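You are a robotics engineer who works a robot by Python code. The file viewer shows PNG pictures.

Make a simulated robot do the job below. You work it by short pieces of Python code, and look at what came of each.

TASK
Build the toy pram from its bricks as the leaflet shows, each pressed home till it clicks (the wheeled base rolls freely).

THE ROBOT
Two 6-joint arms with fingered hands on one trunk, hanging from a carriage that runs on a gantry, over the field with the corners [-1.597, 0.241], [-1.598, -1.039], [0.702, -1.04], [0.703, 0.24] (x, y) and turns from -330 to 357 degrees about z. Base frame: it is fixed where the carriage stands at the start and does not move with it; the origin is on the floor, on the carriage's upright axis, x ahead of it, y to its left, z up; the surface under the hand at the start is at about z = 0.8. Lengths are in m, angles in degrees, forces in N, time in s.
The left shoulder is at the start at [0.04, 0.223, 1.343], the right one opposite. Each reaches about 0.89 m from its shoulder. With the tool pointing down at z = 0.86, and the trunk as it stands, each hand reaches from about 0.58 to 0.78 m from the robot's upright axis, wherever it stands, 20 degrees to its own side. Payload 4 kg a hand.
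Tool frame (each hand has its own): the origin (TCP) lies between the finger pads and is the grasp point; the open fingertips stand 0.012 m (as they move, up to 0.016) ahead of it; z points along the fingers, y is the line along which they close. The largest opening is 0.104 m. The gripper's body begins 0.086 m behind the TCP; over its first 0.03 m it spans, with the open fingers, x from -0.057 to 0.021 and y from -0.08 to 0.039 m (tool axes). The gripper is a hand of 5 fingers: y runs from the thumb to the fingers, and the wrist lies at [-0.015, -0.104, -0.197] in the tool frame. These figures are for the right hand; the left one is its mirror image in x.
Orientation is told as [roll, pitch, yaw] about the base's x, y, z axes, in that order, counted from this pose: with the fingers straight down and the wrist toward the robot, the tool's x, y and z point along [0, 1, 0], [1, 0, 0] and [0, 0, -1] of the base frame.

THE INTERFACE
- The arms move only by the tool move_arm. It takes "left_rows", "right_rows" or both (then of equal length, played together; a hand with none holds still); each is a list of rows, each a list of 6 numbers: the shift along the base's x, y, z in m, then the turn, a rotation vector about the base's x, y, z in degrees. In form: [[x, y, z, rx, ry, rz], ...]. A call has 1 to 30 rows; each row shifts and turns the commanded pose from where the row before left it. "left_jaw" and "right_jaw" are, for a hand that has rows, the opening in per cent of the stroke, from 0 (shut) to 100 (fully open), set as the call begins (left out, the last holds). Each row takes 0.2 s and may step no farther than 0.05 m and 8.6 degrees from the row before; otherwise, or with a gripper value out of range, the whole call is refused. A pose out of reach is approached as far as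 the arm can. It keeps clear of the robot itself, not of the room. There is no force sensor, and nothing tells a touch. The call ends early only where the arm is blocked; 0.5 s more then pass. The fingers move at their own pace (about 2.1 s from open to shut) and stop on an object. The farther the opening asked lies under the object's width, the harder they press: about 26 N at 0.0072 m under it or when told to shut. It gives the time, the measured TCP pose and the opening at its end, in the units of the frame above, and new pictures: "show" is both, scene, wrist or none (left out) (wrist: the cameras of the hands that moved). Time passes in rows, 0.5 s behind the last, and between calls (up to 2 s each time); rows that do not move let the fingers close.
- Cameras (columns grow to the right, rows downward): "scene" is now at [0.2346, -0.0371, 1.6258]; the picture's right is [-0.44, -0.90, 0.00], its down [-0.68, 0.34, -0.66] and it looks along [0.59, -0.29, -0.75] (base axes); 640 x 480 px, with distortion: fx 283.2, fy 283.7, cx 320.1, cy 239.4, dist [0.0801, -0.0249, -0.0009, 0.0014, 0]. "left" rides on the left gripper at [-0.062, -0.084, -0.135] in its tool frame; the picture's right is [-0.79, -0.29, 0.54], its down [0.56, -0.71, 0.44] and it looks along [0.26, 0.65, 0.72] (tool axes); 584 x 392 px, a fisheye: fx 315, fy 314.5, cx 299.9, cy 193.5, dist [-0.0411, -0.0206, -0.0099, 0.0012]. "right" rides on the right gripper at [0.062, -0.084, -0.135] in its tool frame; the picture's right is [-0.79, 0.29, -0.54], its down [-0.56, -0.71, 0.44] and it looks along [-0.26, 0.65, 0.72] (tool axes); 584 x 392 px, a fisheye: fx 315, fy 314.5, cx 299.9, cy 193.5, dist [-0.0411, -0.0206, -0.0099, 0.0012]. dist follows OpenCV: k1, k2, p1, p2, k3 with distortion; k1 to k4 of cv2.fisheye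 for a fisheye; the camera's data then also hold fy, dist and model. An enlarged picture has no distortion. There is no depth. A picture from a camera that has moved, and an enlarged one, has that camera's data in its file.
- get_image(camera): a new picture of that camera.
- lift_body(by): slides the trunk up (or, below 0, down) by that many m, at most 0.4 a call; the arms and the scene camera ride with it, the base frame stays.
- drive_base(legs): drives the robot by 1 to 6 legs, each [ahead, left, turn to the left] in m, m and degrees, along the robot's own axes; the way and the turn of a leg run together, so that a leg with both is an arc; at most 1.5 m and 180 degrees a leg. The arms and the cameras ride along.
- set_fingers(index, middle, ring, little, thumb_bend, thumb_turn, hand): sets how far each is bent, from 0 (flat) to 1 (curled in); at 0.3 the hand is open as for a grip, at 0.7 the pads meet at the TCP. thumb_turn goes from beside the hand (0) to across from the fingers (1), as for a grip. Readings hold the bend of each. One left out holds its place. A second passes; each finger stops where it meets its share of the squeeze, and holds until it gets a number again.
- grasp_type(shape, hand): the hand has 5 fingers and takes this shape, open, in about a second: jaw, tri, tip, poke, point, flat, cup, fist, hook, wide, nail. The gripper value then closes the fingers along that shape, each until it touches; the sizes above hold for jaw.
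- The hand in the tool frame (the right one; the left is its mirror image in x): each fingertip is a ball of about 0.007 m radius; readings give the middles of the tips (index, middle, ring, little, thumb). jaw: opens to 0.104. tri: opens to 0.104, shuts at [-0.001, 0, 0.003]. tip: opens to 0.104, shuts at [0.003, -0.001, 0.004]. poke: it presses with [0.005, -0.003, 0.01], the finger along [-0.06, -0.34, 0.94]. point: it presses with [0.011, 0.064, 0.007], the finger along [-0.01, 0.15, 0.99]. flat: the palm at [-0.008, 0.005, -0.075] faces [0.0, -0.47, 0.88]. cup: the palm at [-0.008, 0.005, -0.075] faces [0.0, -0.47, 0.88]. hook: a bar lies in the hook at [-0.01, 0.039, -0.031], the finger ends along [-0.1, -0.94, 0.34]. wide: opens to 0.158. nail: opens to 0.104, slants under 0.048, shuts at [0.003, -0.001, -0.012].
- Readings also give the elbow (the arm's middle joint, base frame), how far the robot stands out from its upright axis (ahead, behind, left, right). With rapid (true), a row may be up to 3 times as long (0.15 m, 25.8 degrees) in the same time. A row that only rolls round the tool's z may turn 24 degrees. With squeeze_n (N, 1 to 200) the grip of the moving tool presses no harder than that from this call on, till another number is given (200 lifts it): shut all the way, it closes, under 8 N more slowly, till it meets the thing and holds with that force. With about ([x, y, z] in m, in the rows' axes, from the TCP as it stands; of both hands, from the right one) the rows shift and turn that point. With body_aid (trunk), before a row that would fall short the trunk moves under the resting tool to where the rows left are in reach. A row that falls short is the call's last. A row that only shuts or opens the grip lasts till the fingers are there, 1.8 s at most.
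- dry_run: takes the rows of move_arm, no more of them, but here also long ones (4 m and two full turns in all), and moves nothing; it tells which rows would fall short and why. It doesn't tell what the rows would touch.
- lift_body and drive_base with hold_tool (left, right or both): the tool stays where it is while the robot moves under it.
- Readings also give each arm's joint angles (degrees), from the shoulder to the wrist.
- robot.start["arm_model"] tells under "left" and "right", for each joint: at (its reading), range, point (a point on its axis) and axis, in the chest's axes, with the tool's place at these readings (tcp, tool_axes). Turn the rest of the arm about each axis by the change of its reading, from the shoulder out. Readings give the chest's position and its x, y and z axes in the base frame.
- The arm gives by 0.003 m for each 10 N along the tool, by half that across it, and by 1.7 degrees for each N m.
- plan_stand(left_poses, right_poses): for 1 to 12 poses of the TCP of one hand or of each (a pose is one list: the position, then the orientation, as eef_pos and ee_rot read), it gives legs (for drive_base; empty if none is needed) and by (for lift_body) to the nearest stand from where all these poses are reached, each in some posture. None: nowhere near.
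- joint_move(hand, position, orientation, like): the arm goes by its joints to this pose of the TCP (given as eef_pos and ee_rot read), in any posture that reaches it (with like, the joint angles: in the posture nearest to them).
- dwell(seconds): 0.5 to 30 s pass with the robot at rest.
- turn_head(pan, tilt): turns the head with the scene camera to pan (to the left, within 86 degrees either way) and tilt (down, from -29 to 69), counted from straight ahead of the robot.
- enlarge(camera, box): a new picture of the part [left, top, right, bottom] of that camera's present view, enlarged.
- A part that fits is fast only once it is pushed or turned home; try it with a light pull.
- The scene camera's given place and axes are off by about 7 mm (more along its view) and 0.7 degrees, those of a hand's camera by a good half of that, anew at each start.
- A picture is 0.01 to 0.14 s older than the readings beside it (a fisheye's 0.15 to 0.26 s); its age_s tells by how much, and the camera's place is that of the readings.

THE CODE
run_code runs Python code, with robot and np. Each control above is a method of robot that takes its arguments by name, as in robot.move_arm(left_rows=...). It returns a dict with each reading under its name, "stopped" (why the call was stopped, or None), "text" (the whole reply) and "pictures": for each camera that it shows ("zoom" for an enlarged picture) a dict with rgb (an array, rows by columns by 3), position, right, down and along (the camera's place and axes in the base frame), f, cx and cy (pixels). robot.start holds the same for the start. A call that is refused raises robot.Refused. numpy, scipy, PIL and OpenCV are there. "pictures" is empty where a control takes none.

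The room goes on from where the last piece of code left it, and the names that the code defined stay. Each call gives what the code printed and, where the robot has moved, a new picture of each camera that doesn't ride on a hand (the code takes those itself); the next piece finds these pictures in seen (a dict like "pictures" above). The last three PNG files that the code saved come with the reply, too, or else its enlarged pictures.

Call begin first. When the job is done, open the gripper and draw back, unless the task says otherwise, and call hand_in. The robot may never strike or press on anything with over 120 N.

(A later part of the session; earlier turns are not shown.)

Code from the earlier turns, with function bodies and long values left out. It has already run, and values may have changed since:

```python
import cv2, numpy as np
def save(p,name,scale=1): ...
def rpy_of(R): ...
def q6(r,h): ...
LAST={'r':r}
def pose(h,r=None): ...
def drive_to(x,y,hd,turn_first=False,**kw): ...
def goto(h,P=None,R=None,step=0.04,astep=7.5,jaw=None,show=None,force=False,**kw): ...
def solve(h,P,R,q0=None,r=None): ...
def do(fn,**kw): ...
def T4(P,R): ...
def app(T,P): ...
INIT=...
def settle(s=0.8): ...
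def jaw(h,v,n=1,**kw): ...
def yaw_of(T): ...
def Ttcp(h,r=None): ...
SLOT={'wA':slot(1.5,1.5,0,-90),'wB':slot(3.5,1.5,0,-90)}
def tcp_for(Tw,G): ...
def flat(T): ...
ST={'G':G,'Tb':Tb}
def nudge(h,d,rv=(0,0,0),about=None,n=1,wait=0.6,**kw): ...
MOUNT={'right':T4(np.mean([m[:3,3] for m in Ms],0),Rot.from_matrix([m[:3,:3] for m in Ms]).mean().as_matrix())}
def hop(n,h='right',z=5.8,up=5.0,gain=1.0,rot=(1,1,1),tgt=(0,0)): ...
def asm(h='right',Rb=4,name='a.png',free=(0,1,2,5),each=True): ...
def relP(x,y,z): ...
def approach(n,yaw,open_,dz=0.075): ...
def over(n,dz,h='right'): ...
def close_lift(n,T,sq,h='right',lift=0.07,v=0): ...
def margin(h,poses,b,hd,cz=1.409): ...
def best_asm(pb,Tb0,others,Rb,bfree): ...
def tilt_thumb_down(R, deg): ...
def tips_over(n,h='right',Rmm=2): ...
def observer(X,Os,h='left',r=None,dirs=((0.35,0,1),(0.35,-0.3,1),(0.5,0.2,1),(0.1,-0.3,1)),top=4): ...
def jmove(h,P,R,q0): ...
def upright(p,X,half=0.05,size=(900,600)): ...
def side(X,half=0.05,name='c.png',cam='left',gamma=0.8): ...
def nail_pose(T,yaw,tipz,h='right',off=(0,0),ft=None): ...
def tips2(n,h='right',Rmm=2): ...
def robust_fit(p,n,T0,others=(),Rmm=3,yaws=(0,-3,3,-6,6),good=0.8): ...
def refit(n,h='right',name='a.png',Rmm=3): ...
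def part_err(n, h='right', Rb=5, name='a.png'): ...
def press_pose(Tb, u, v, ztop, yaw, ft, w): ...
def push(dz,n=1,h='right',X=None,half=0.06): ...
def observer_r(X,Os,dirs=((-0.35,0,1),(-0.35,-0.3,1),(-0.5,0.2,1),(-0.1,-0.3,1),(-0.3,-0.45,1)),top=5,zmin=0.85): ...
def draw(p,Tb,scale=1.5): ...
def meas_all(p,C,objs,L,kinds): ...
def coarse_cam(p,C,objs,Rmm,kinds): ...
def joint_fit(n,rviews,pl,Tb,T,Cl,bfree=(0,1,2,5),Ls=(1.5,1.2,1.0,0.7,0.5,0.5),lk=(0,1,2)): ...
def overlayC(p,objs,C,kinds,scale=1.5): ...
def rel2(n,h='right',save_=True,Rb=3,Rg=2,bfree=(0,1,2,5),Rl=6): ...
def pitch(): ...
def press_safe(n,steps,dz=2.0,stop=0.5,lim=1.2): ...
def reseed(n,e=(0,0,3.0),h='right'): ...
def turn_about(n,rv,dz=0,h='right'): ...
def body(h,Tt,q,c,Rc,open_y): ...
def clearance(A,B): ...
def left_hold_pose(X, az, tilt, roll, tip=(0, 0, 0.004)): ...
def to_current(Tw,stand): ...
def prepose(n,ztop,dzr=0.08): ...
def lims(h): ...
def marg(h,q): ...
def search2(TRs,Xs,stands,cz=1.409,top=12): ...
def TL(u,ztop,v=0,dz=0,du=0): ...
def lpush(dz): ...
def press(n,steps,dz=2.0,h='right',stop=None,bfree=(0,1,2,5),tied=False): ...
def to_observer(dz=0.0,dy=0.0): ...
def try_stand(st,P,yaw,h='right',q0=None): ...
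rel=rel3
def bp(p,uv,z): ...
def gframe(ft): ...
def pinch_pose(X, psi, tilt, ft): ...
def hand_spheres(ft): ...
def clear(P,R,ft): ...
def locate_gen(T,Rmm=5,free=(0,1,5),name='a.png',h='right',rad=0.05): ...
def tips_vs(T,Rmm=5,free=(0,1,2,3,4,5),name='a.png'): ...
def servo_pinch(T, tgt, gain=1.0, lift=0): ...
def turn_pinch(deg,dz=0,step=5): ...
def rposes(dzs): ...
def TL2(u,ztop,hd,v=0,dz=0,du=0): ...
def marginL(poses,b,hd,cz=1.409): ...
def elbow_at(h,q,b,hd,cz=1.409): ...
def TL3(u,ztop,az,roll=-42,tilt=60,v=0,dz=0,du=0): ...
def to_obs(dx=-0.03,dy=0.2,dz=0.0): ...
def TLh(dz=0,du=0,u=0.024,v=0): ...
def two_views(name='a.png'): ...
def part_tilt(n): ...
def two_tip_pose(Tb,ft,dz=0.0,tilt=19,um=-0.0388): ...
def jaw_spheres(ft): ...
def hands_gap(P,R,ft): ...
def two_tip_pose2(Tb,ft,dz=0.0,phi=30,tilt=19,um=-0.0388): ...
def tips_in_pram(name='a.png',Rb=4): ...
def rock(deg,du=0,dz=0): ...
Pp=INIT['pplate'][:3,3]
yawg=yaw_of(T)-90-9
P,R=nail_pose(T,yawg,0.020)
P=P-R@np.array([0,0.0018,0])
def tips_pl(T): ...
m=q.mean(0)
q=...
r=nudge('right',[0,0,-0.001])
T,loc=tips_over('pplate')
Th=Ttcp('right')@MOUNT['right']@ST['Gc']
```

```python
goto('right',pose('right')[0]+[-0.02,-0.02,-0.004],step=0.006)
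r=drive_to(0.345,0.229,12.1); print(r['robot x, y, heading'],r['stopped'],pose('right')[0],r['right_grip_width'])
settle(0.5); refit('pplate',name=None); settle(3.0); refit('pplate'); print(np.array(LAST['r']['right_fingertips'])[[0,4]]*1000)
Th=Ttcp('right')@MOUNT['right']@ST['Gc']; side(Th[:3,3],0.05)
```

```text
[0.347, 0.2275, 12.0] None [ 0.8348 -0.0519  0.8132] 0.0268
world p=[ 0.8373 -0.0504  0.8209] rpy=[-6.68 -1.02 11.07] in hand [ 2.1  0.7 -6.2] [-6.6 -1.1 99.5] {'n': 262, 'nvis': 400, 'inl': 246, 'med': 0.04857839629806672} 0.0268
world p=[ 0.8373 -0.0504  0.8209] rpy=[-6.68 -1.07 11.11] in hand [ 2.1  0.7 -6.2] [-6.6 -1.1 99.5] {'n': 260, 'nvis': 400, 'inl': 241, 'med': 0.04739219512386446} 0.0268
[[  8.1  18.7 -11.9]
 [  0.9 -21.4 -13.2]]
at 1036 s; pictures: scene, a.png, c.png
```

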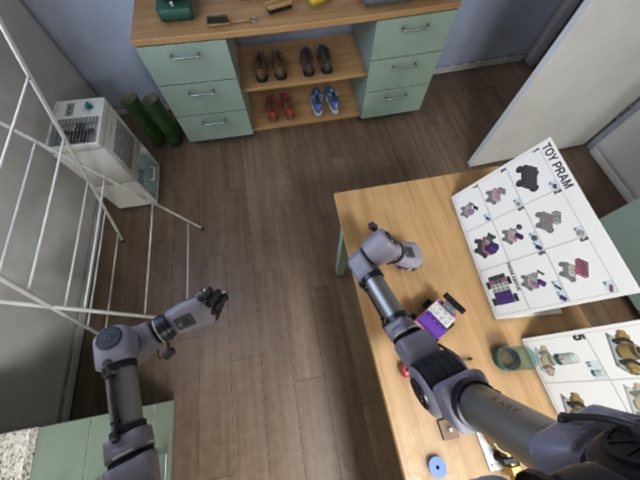

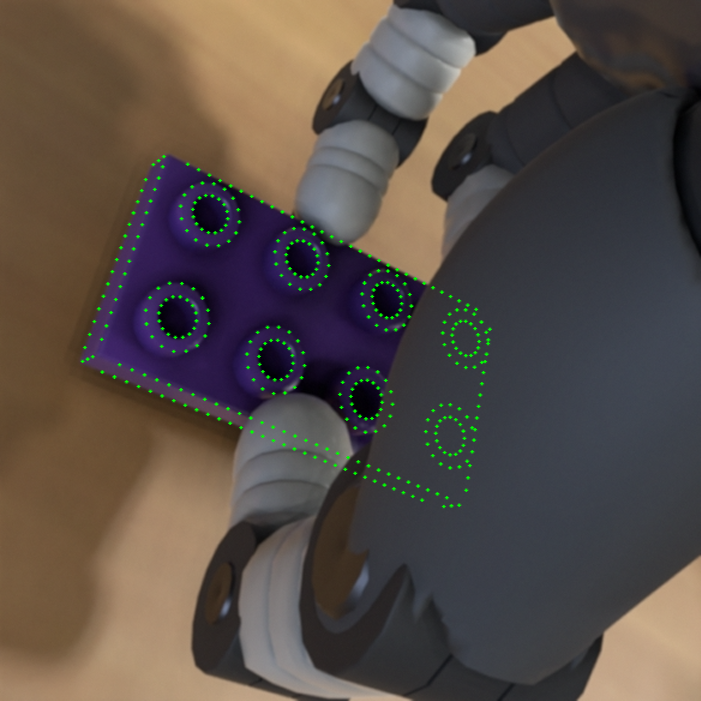

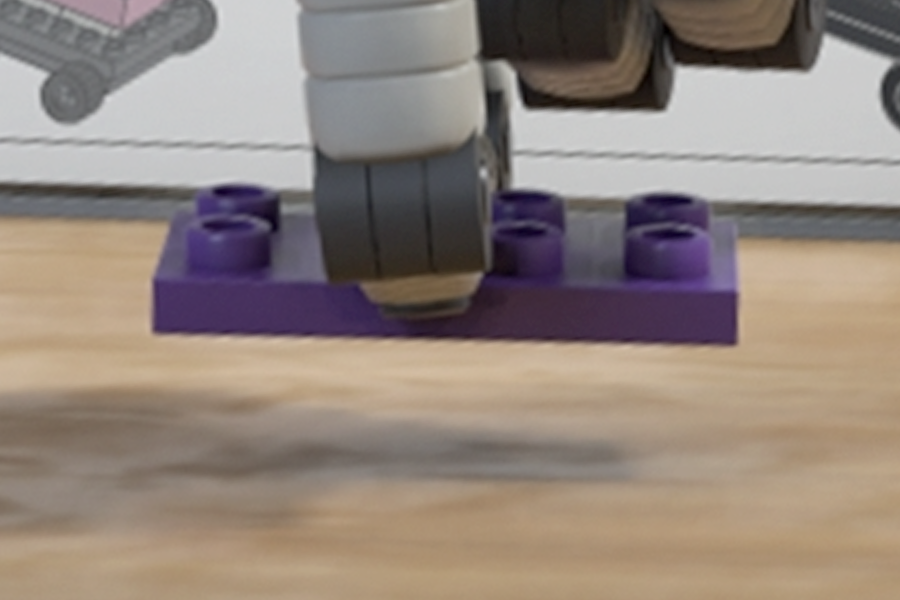

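```python
Tt=ST['Tb']@SLOT['pplate']; Tt[2,3]+=0.04; G=MOUNT['right']@ST['Gc']; Ph,Rh=tcp_for(Tt,G); print(Ph,rpy_of(Rh))
st=(0.165,0.231,-1); print(margin('right',[(Ph,Rh),(Ph-[0,0,0.052],Rh)],st[:2],st[2]))
Tc=to_current(T4(Ph+[0.02,-0.015,0],Rh),st); print(Tc[:3,3],solve('right',Tc[:3,3],Tc[:3,:3])[:2])
goto('right',[0.84,-0.04,Ph[2]],step=0.012); goto('right',Tc[:3,3],Tc[:3,:3],step=0.012,astep=3)
r=drive_to(*st,turn_first=True); print(r['robot x, y, heading'],r['stopped'],pose('right')[0],r['right_grip_width'])
to_obs(0.04,0.03,0.012)
refit('pplate',name=None); asm(Rb=8,each=False,name='a.png'); side(app(ST['Tb'],[0,0,0.08]),0.09)
```

```text
[ 0.6287 -0.0636  0.9446] [ -2.2045   6.2913 -70.1008]
(np.float64(1.2044178068105946), [array([ 11., -10.,  92., -40., -92.,  64.]), array([  9.,  -9.,  85., -39., -85.,  69.])])
[0.8863 0.0366 0.9446] (array([ 13.8898,  -7.6092,  88.5966, -36.832 , -92.1589,  64.6229]), np.float64(3.787716993289795e-07))
[0.1595, 0.233, -1.1] None [ 0.6403 -0.0794  0.944 ] 0.0267
world p=[ 0.6479 -0.0786  0.9501] rpy=[-0.7   0.59 28.94] in hand [ 2.   1.3 -5.7] [-7.3 -0.7 99.4] {'n': 267, 'nvis': 400, 'inl': 236, 'med': 0.06524665265499063} 0.0267
asm p=[ 0.6403 -0.0806  0.8273] rpy=[  0.     0.   119.44] {'n': 974, 'inl': 702, 'med': 0.117}
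at 1045 s; pictures: scene, a.png, c.png
```

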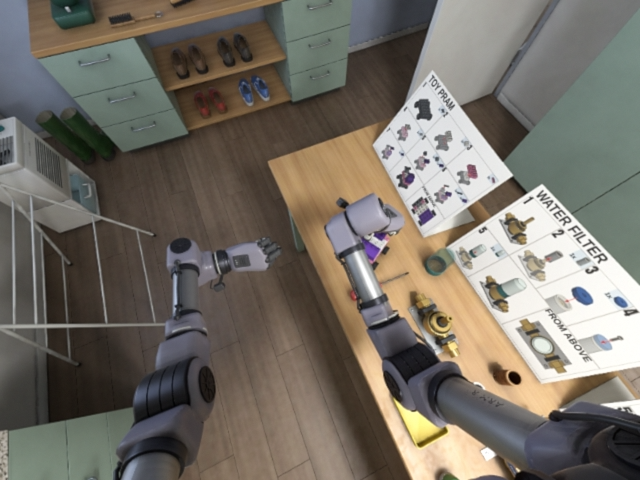

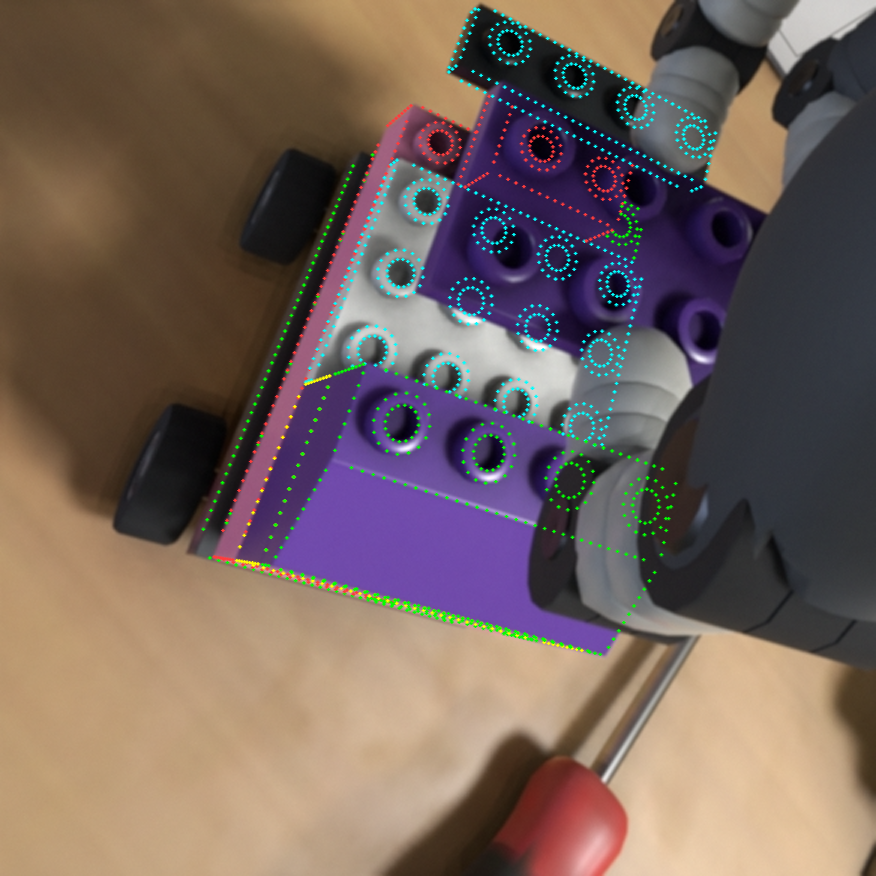

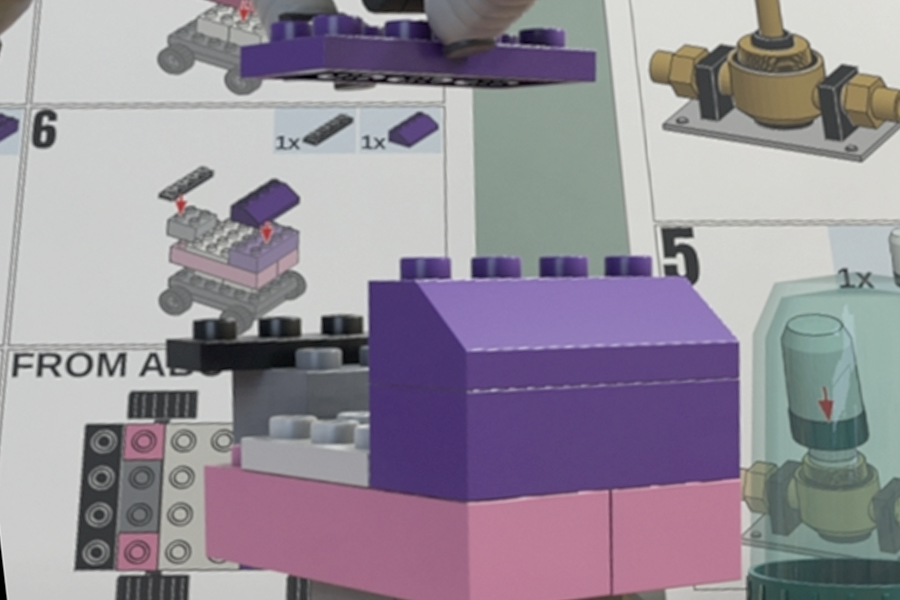

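```python
r=drive_to(0.17,0.231,3,hold_tool='right'); print(r['robot x, y, heading'],r['stopped'])
to_obs(0.04,0.0,0.012); refit('pplate',name=None); asm(Rb=6,each=False,name=None)
Tt=ST['Tb']@SLOT['pplate']; Tt[2,3]+=0.014; P,R=tcp_for(Tt,MOUNT['right']@ST['Gc']); goto('right',P,R,step=0.008); settle()
print(q6(LAST['r'],'right')); ST.pop('zc',None); e=rel('pplate',Rb=3,Rg=1.6,Rl=8); e=rel('pplate',Rb=0,Rg=0)
```

```text
[0.1745, 0.2295, 3.1] None
world p=[ 0.6449 -0.0781  0.9477] rpy=[ 7.37  1.77 27.79] in hand [ 1.3  0.7 -3.5] [ 0.9  0.5 97.9] {'n': 271, 'nvis': 400, 'inl': 234, 'med': 0.06670565856105991} 0.0248
asm p=[ 0.6388 -0.081   0.827 ] rpy=[  0.     0.   119.45] {'n': 997, 'inl': 711, 'med': 0.124}
[  2.7  -7.9  95.1 -43.3 -84.3  70.3]
err uvz=[ 0.15  0.47 13.66] rot=[-0.08  0.09  0.02] | in hand [ 1.2  1.1 -2.9] | base [ 0.6386 -0.0795  0.8281] [  0.     0.   119.57] | ['235/270', '519/739', '640/871']
err uvz=[-0.03  0.5  13.5 ] rot=[0.05 0.6  0.04] | in hand [ 1.2  1.2 -2.8] | base [ 0.6386 -0.0794  0.8283] [  0.     0.   119.57] | ['238/270', '501/748', '599/876']
at 1050 s; pictures: scene, a.png
```

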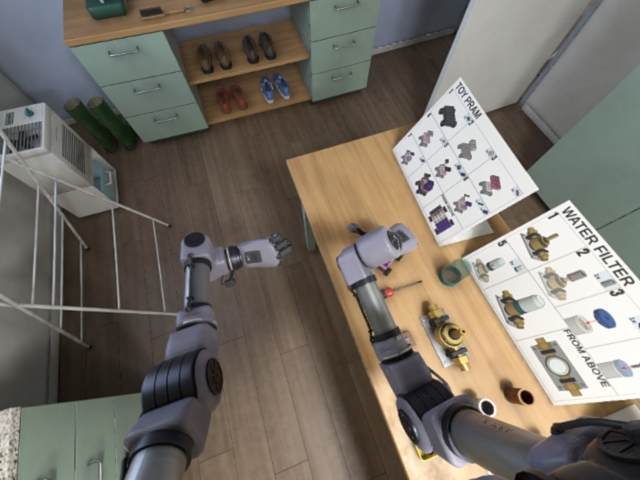

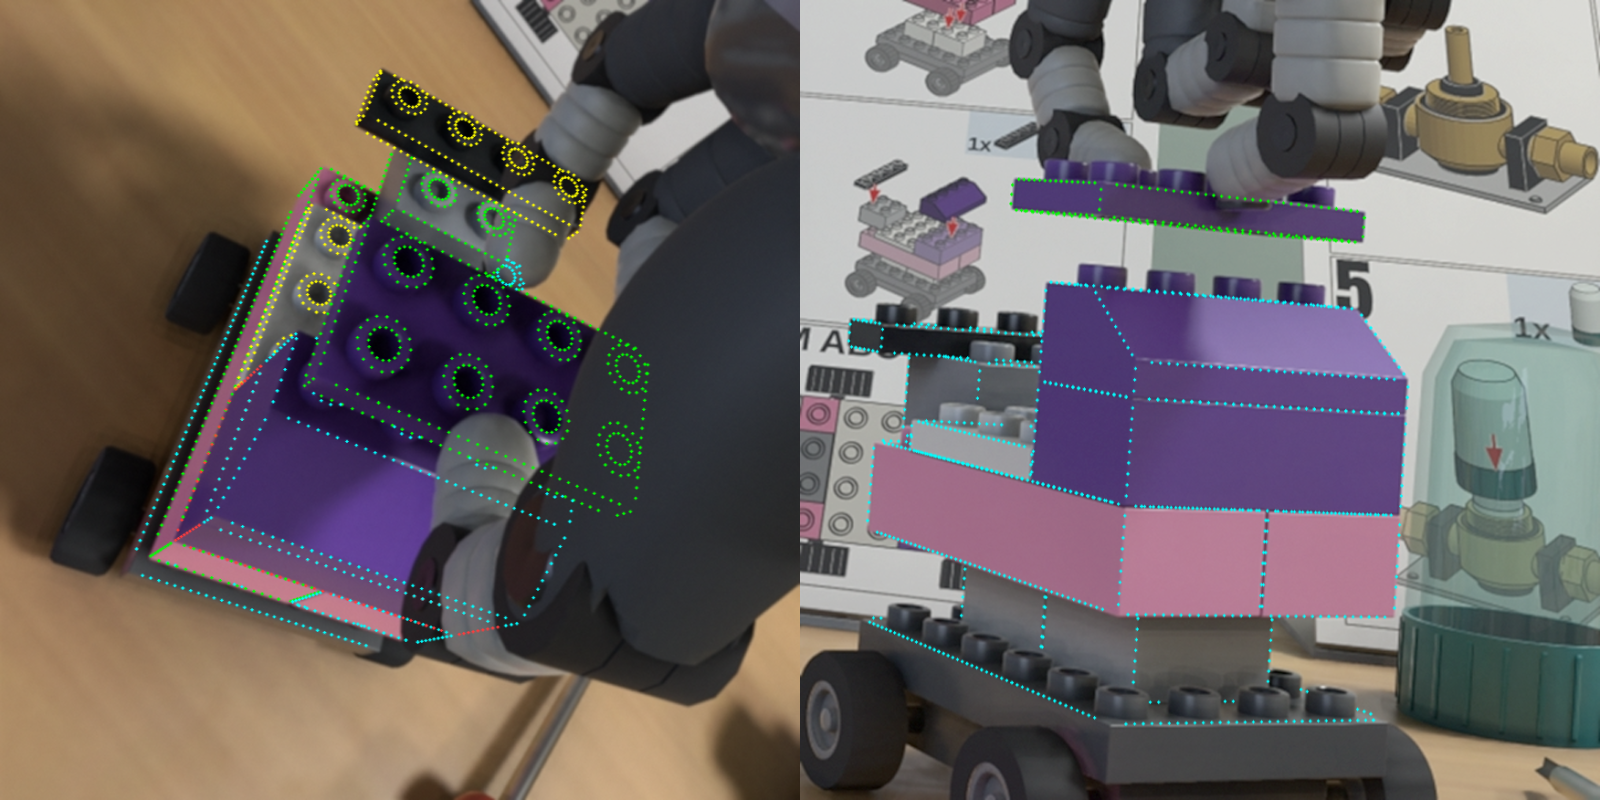

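```python
hop('pplate',z=5.6,up=0,rot=(0,0,0)); e=rel('pplate',Rb=2.5,Rg=0)
for i in range(5):
    e=ST['e']; Rb=flat(ST['Tb'])[:3,:3]
    if np.hypot(e[0],e[1])<0.5 and e[2]<5.6: break
    nudge('right',Rb@np.array([-e[0]*0.55,-e[1]*0.55,(5.1-e[2])*0.6])/1000,n=1); e=rel('pplate',Rb=2.5,Rg=0); print(LAST['r']['right_eef_pos'],LAST['r']['right_grip_width'])
Xp=app(ST['Tb'],[0.02,0,0.086]); side(Xp,0.05)
```

```text
err uvz=[-0.74 -0.34  5.11] rot=[-0.08  0.22  0.07] | in hand [ 1.2  1.1 -2.9] | base [ 0.6396 -0.0794  0.8275] [  0.     0.   119.57] | ['245/270', '473/737', '608/866']
err uvz=[0.25 0.2  5.12] rot=[-0.27  0.12  0.12] | in hand [ 1.3  0.9 -3.1] | base [ 0.6389 -0.0817  0.8281] [  0.     0.   119.49] | ['244/271', '488/744', '630/884']
[0.6303, -0.0675, 0.9136] 0.0248
at 1053 s; pictures: scene, a.png, c.png
```

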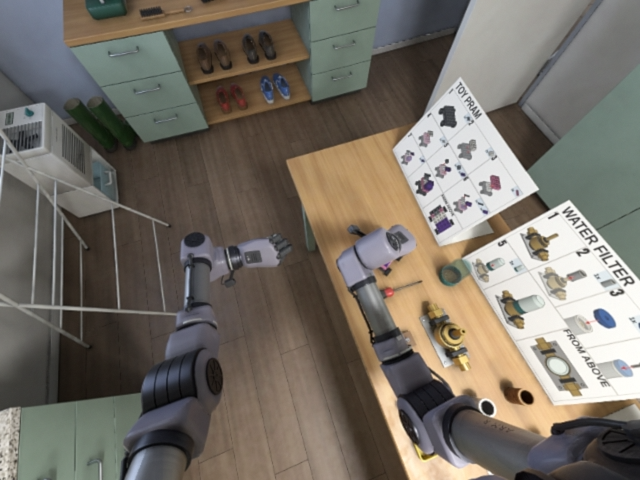

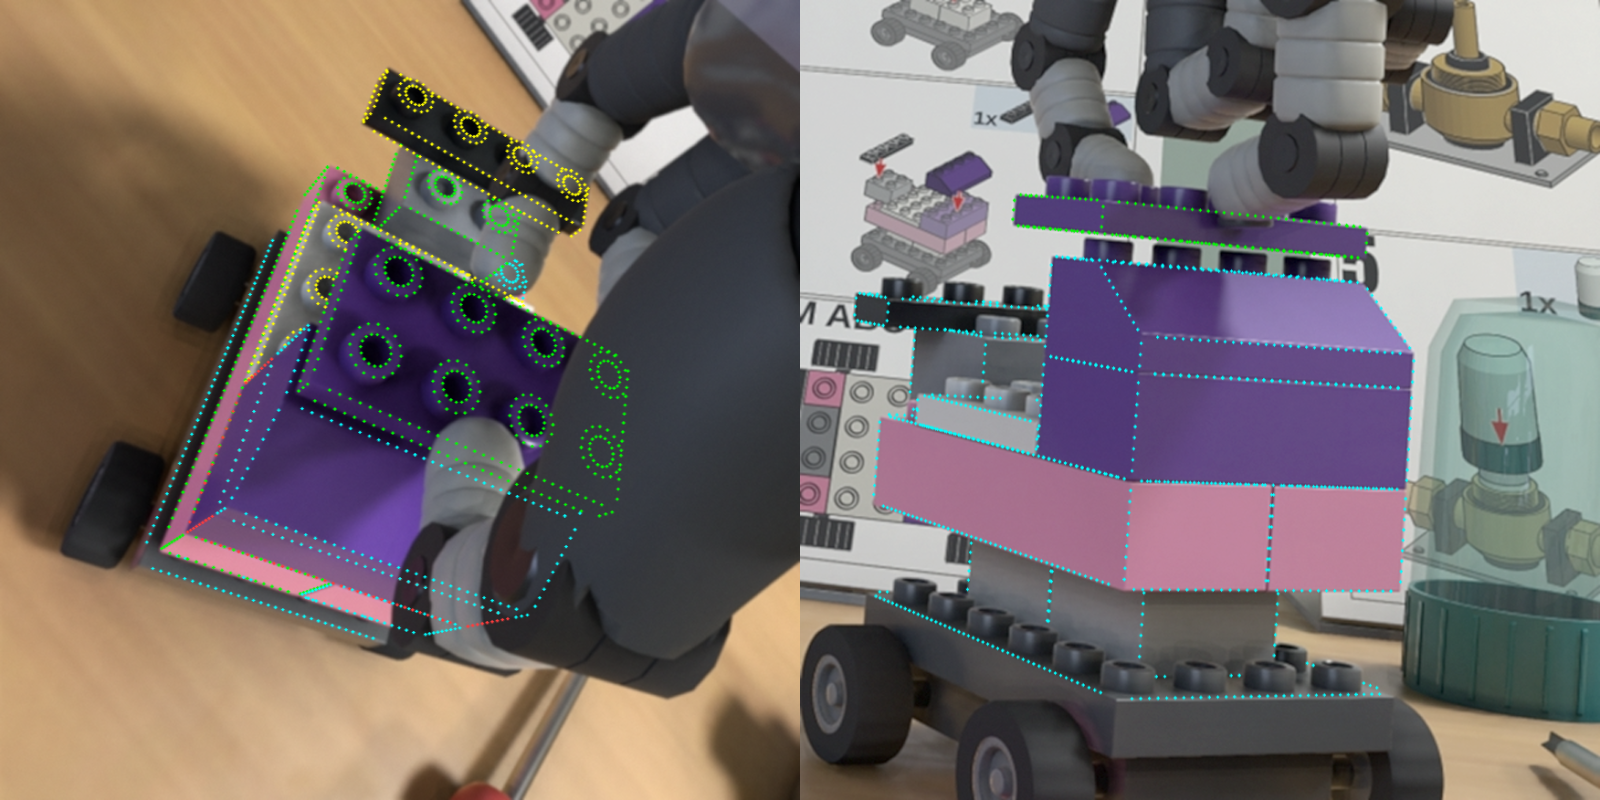

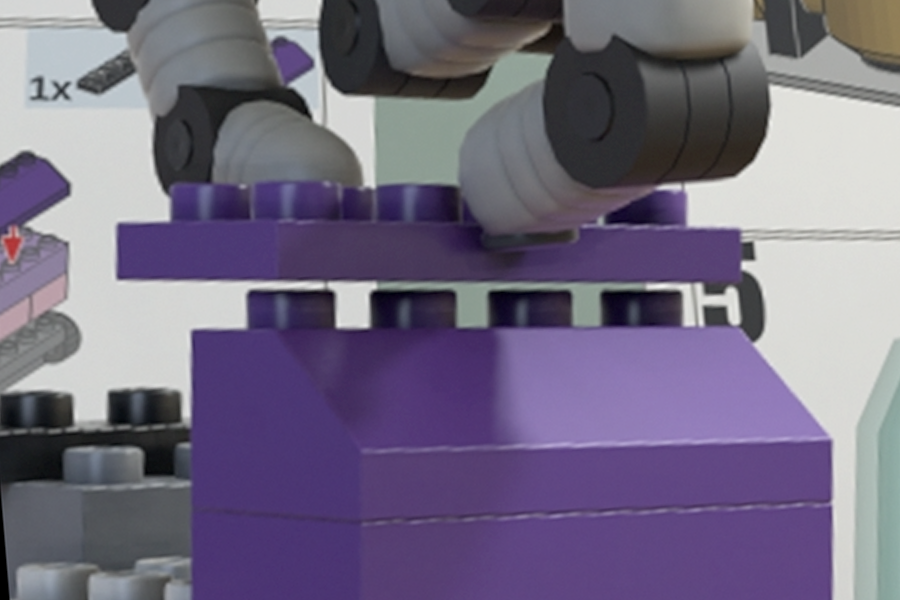

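```python
ims=[]
for dz in (1.3,1.0,0.8):
    nudge('right',[0,0,-dz/1000]); e=rel('pplate',Rb=2.5,Rg=0); print(LAST['r']['right_eef_pos'],LAST['r']['right_grip_width'])
    ims.append(side(Xp,0.05,name=None)[1][120:420])
    if e[2]<3.5: break
save(np.vstack(ims),'c.png')
```

```text
err uvz=[-0.22 -0.07  3.63] rot=[-0.26  0.03 -0.03] | in hand [ 1.3  1.1 -2.8] | base [ 0.6397 -0.0805  0.8275] [  0.     0.   119.86] | ['227/271', '493/746', '585/864']
[0.6301, -0.0666, 0.9115] 0.0248
err uvz=[-0.14 -0.15  3.26] rot=[ 0.11 -0.53 -0.05] | in hand [ 1.1  1.1 -3.3] | base [ 0.6398 -0.0803  0.828 ] [  0.     0.   119.81] | ['238/266', '467/749', '627/881']
[0.6293, -0.0679, 0.9103] 0.0253
at 1056 s; pictures: scene, a.png, c.png
```

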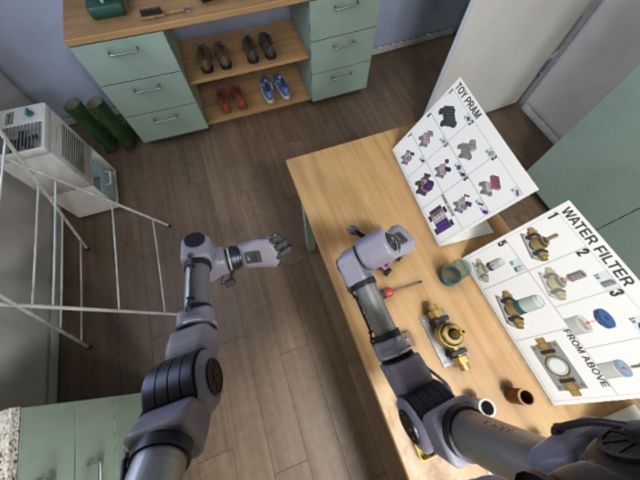

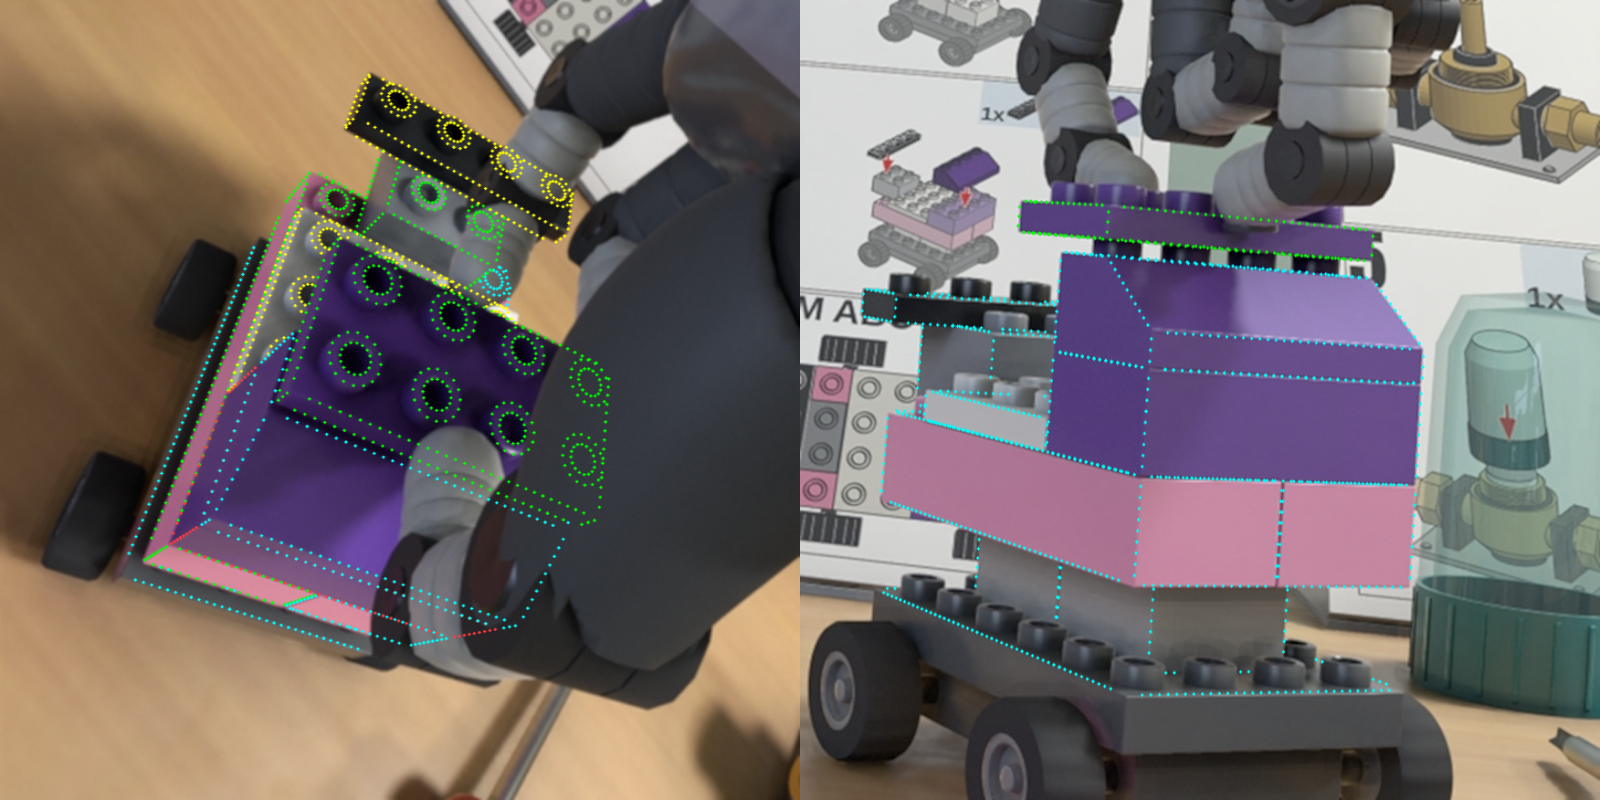

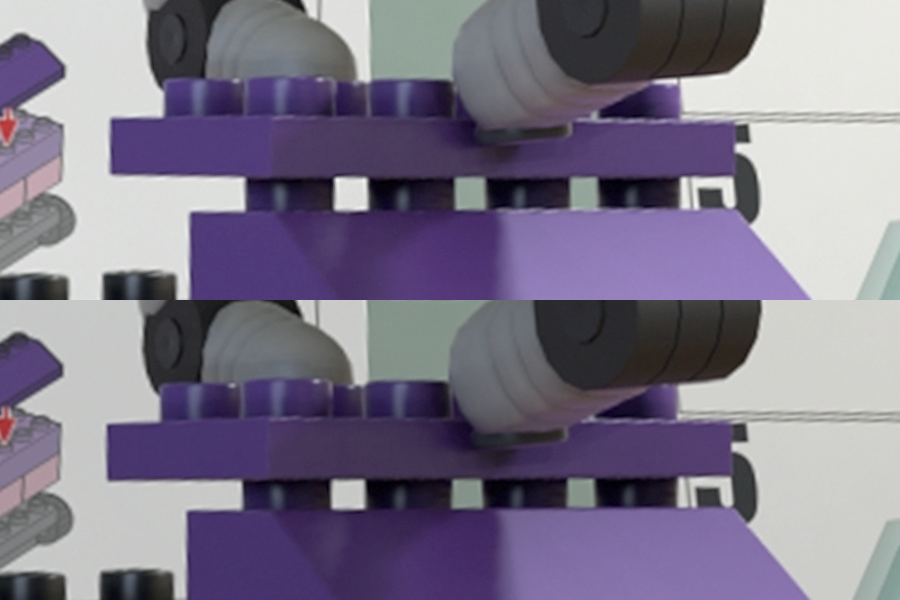

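```python
r=jaw('right',0,2,squeeze_n=12); r=settle(0.5); e=rel('pplate',Rb=2.5,Rg=1.6); print(r['right_grip_width']); ST['zc']=2.5
ims=[side(Xp,0.05,name=None)[1][120:420]]
def pstep(dz,rv=(0,0,0),du=0):
    Rb=flat(ST['Tb'])[:3,:3]; e=ST['e'].copy()
    r=nudge('right',Rb@np.array([du,0,-dz])/1000,Rb@np.array(rv,float),about=ST['T'][:3,3]-pose('right')[0],n=2); ST['zc']-=dz
    print('zc %.1f'%ST['zc'],r['right_grip_width'],end=' '); e=rel('pplate',Rb=3,Rg=1.6); ims.append(side(Xp,0.05,name=None)[1][120:420]); return e
pstep(1.5,(0,1,0)); pstep(1.5,(0,1,0))
save(np.vstack(ims),'c.png')
```

```text
err uvz=[-0.09 -0.12  3.27] rot=[ 0.13 -0.36 -0.02] | in hand [ 0.8  1.1 -3.2] | base [ 0.6401 -0.0801  0.8279] [  0.     0.   120.61] | ['235/273', '482/741', '589/866']
0.0247
zc 1.0 0.0247 err uvz=[ 0.03 -0.12  3.58] rot=[ 0.55  0.69 -0.19] | in hand [ 0.7  0.9 -3.5] | base [ 0.6399 -0.0812  0.8279] [  0.     0.   120.56] | ['244/271', '484/753', '581/871']
zc -0.5 0.0254 err uvz=[-0.09 -0.11  3.23] rot=[ 0.5   0.97 -0.15] | in hand [ 0.8  1.1 -3.5] | base [ 0.6405 -0.0808  0.8267] [  0.     0.   120.66] | ['238/267', '487/746', '628/881']
at 1059 s; pictures: scene, a.png, c.png
```

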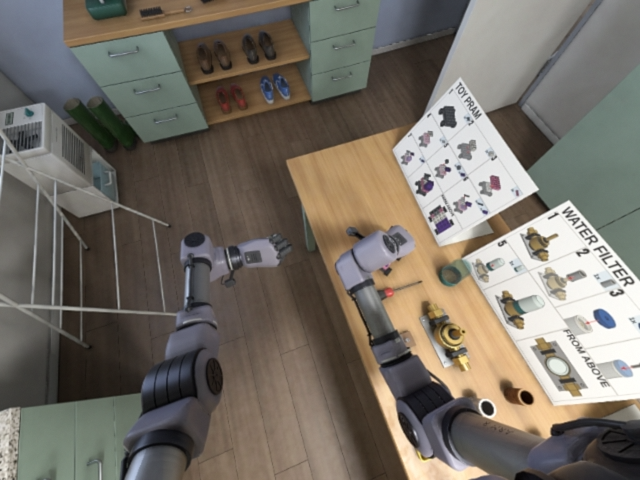

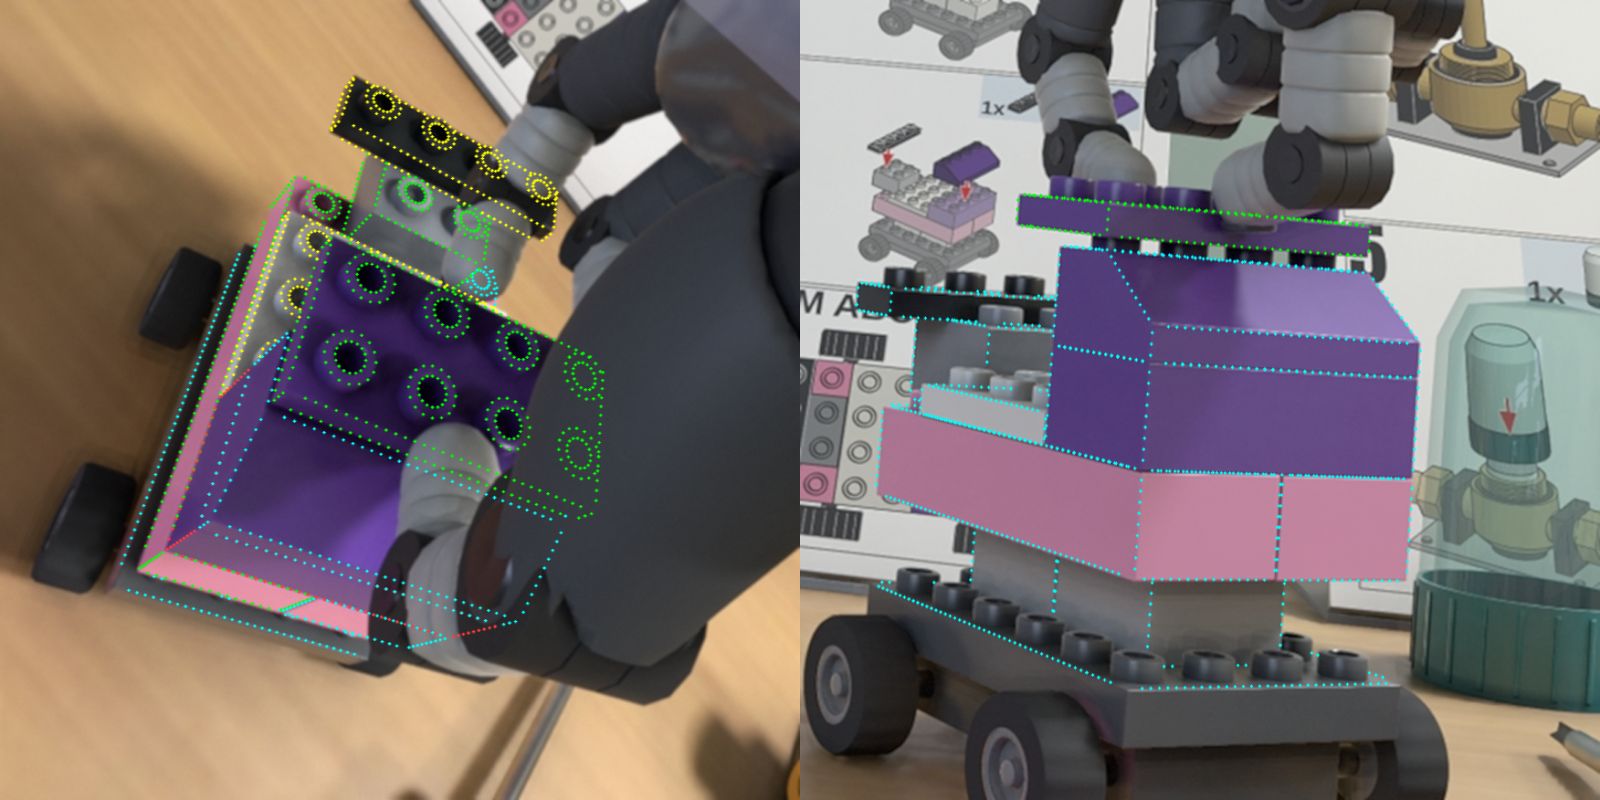

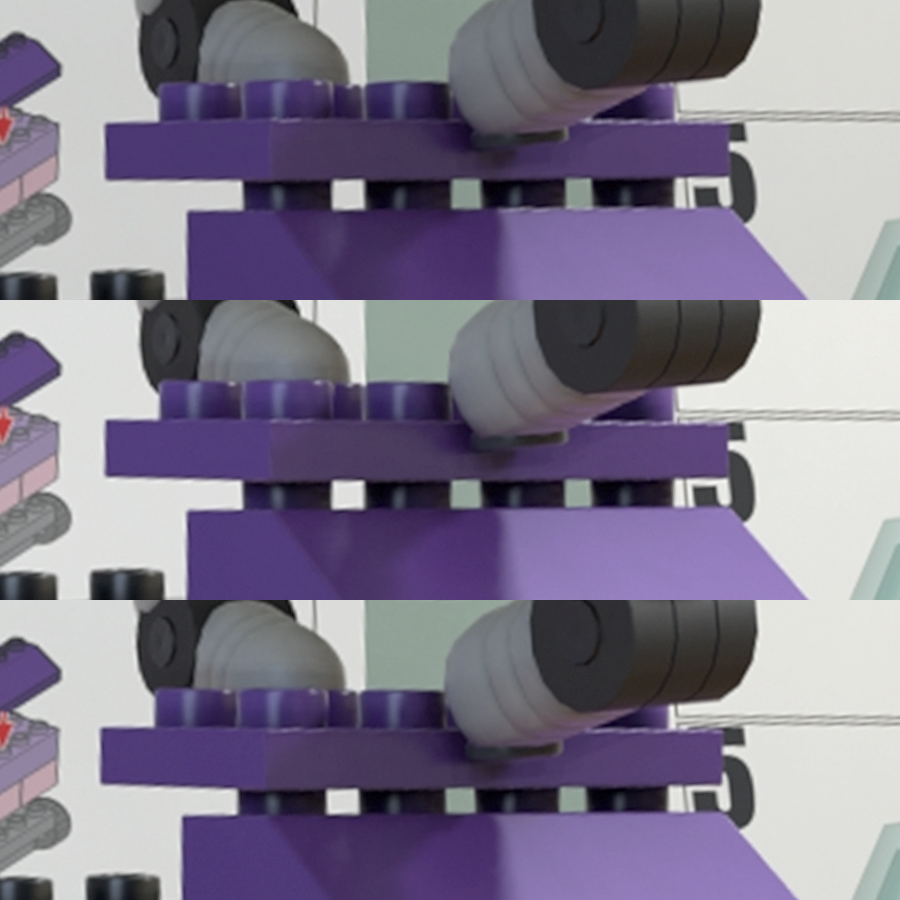

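```python
ims=[]
for i in range(3):
    e=pstep(1.5)
    if abs(e[4])>4 or abs(e[3])>3: break
save(np.vstack(ims),'c.png')
```

```text
zc -2.0 0.0255 err uvz=[-0.04 -0.07  2.17] rot=[1.92 0.04 0.01] | in hand [ 0.6  1.1 -3.7] | base [ 0.64   -0.0812  0.8274] [  0.    0.  120.6] | ['239/276', '479/749', '635/866']
zc -3.5 0.0263 err uvz=[-0.01 -0.09  1.56] rot=[ 2.64 -0.54 -0.11] | in hand [ 0.6  1.4 -4.1] | base [ 0.641  -0.0814  0.8273] [  0.     0.   120.54] | ['246/271', '496/741', '612/863']
zc -5.0 0.0261 err uvz=[ 0.07 -0.1   0.49] rot=[ 0.72 -0.47 -0.31] | in hand [ 0.8  1.4 -4.3] | base [ 0.6402 -0.0819  0.8287] [  0.     0.   120.63] | ['247/267', '486/757', '626/852']
at 1063 s; pictures: scene, a.png, c.png
```

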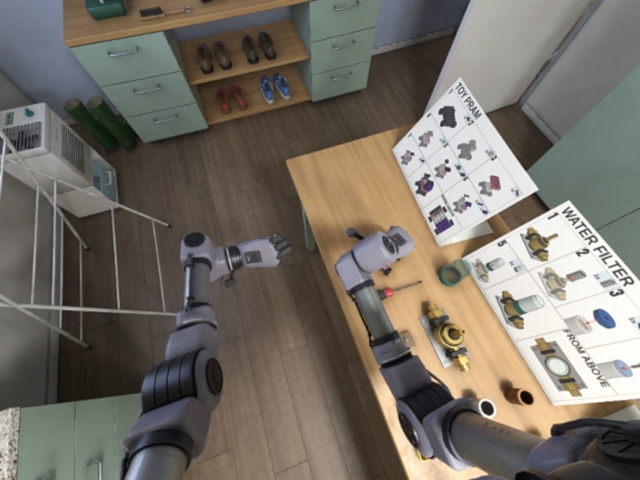

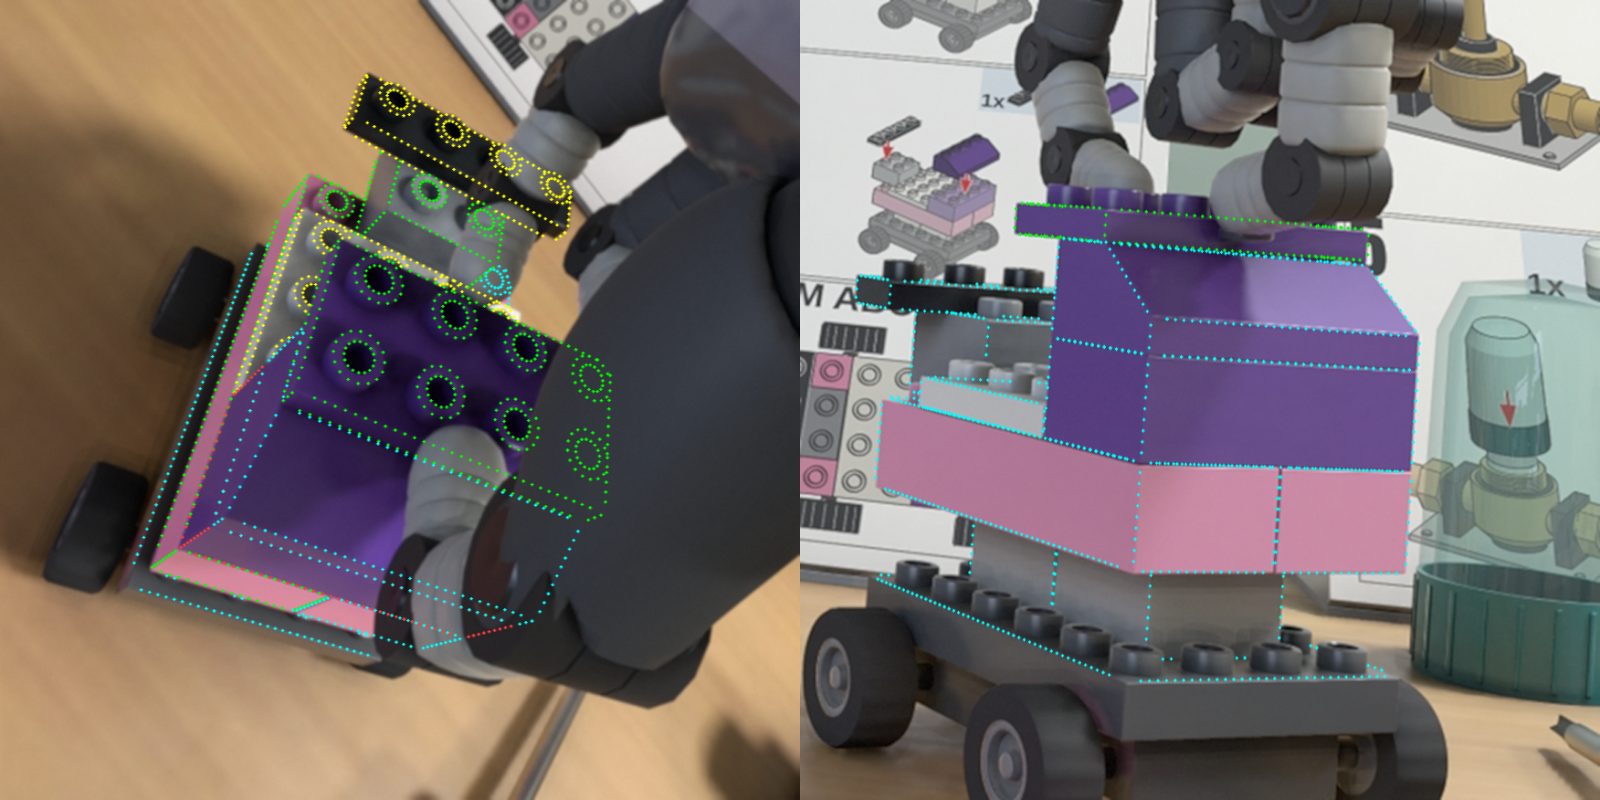

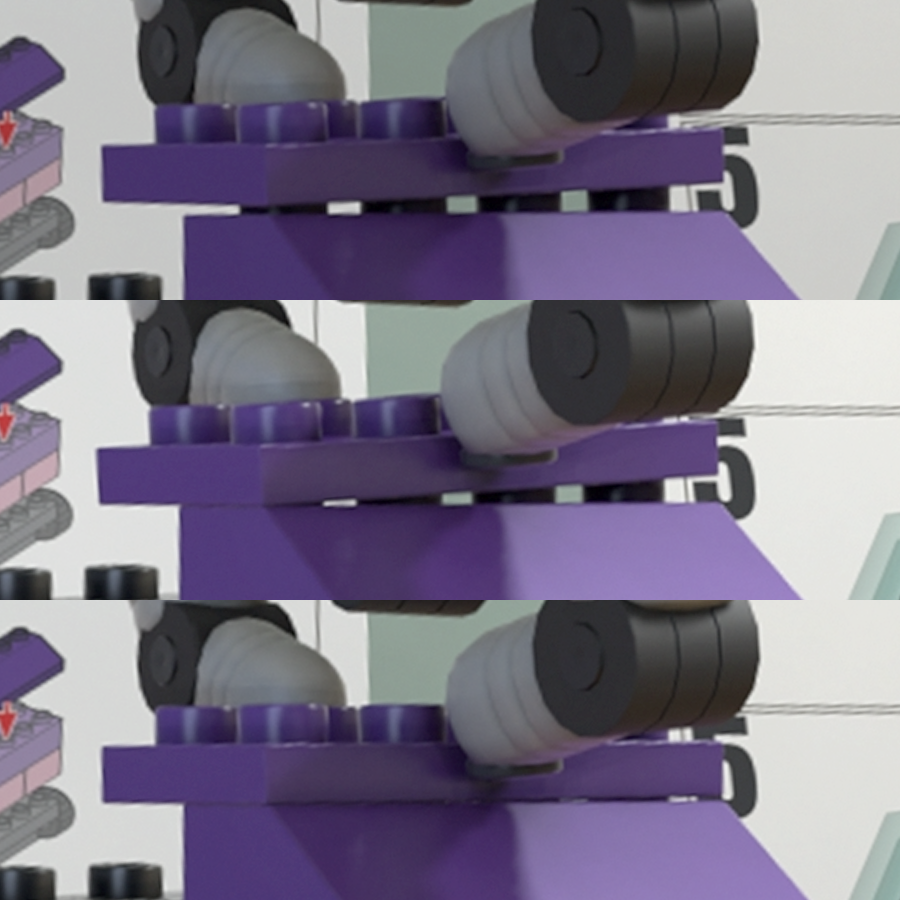

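```python
ims=[]
e=pstep(1.3,(-1,0.3,0)); e=pstep(1.0,(-0.5,0.3,0))
save(np.vstack(ims),'c.png')
```

```text
zc -6.3 0.027 err uvz=[-0.1  -0.22  0.01] rot=[-0.11 -0.33 -0.12] | in hand [ 0.9  1.5 -4.3] | base [ 0.6408 -0.082   0.8279] [  0.     0.   120.41] | ['236/270', '476/708', '676/866']
zc -7.3 0.0272 err uvz=[-0.15 -0.21 -0.01] rot=[-0.14 -0.37 -0.06] | in hand [ 0.9  1.6 -4.5] | base [ 0.6406 -0.083   0.8277] [  0.     0.   120.43] | ['233/267', '460/700', '647/851']
at 1066 s; pictures: scene, a.png, c.png
```

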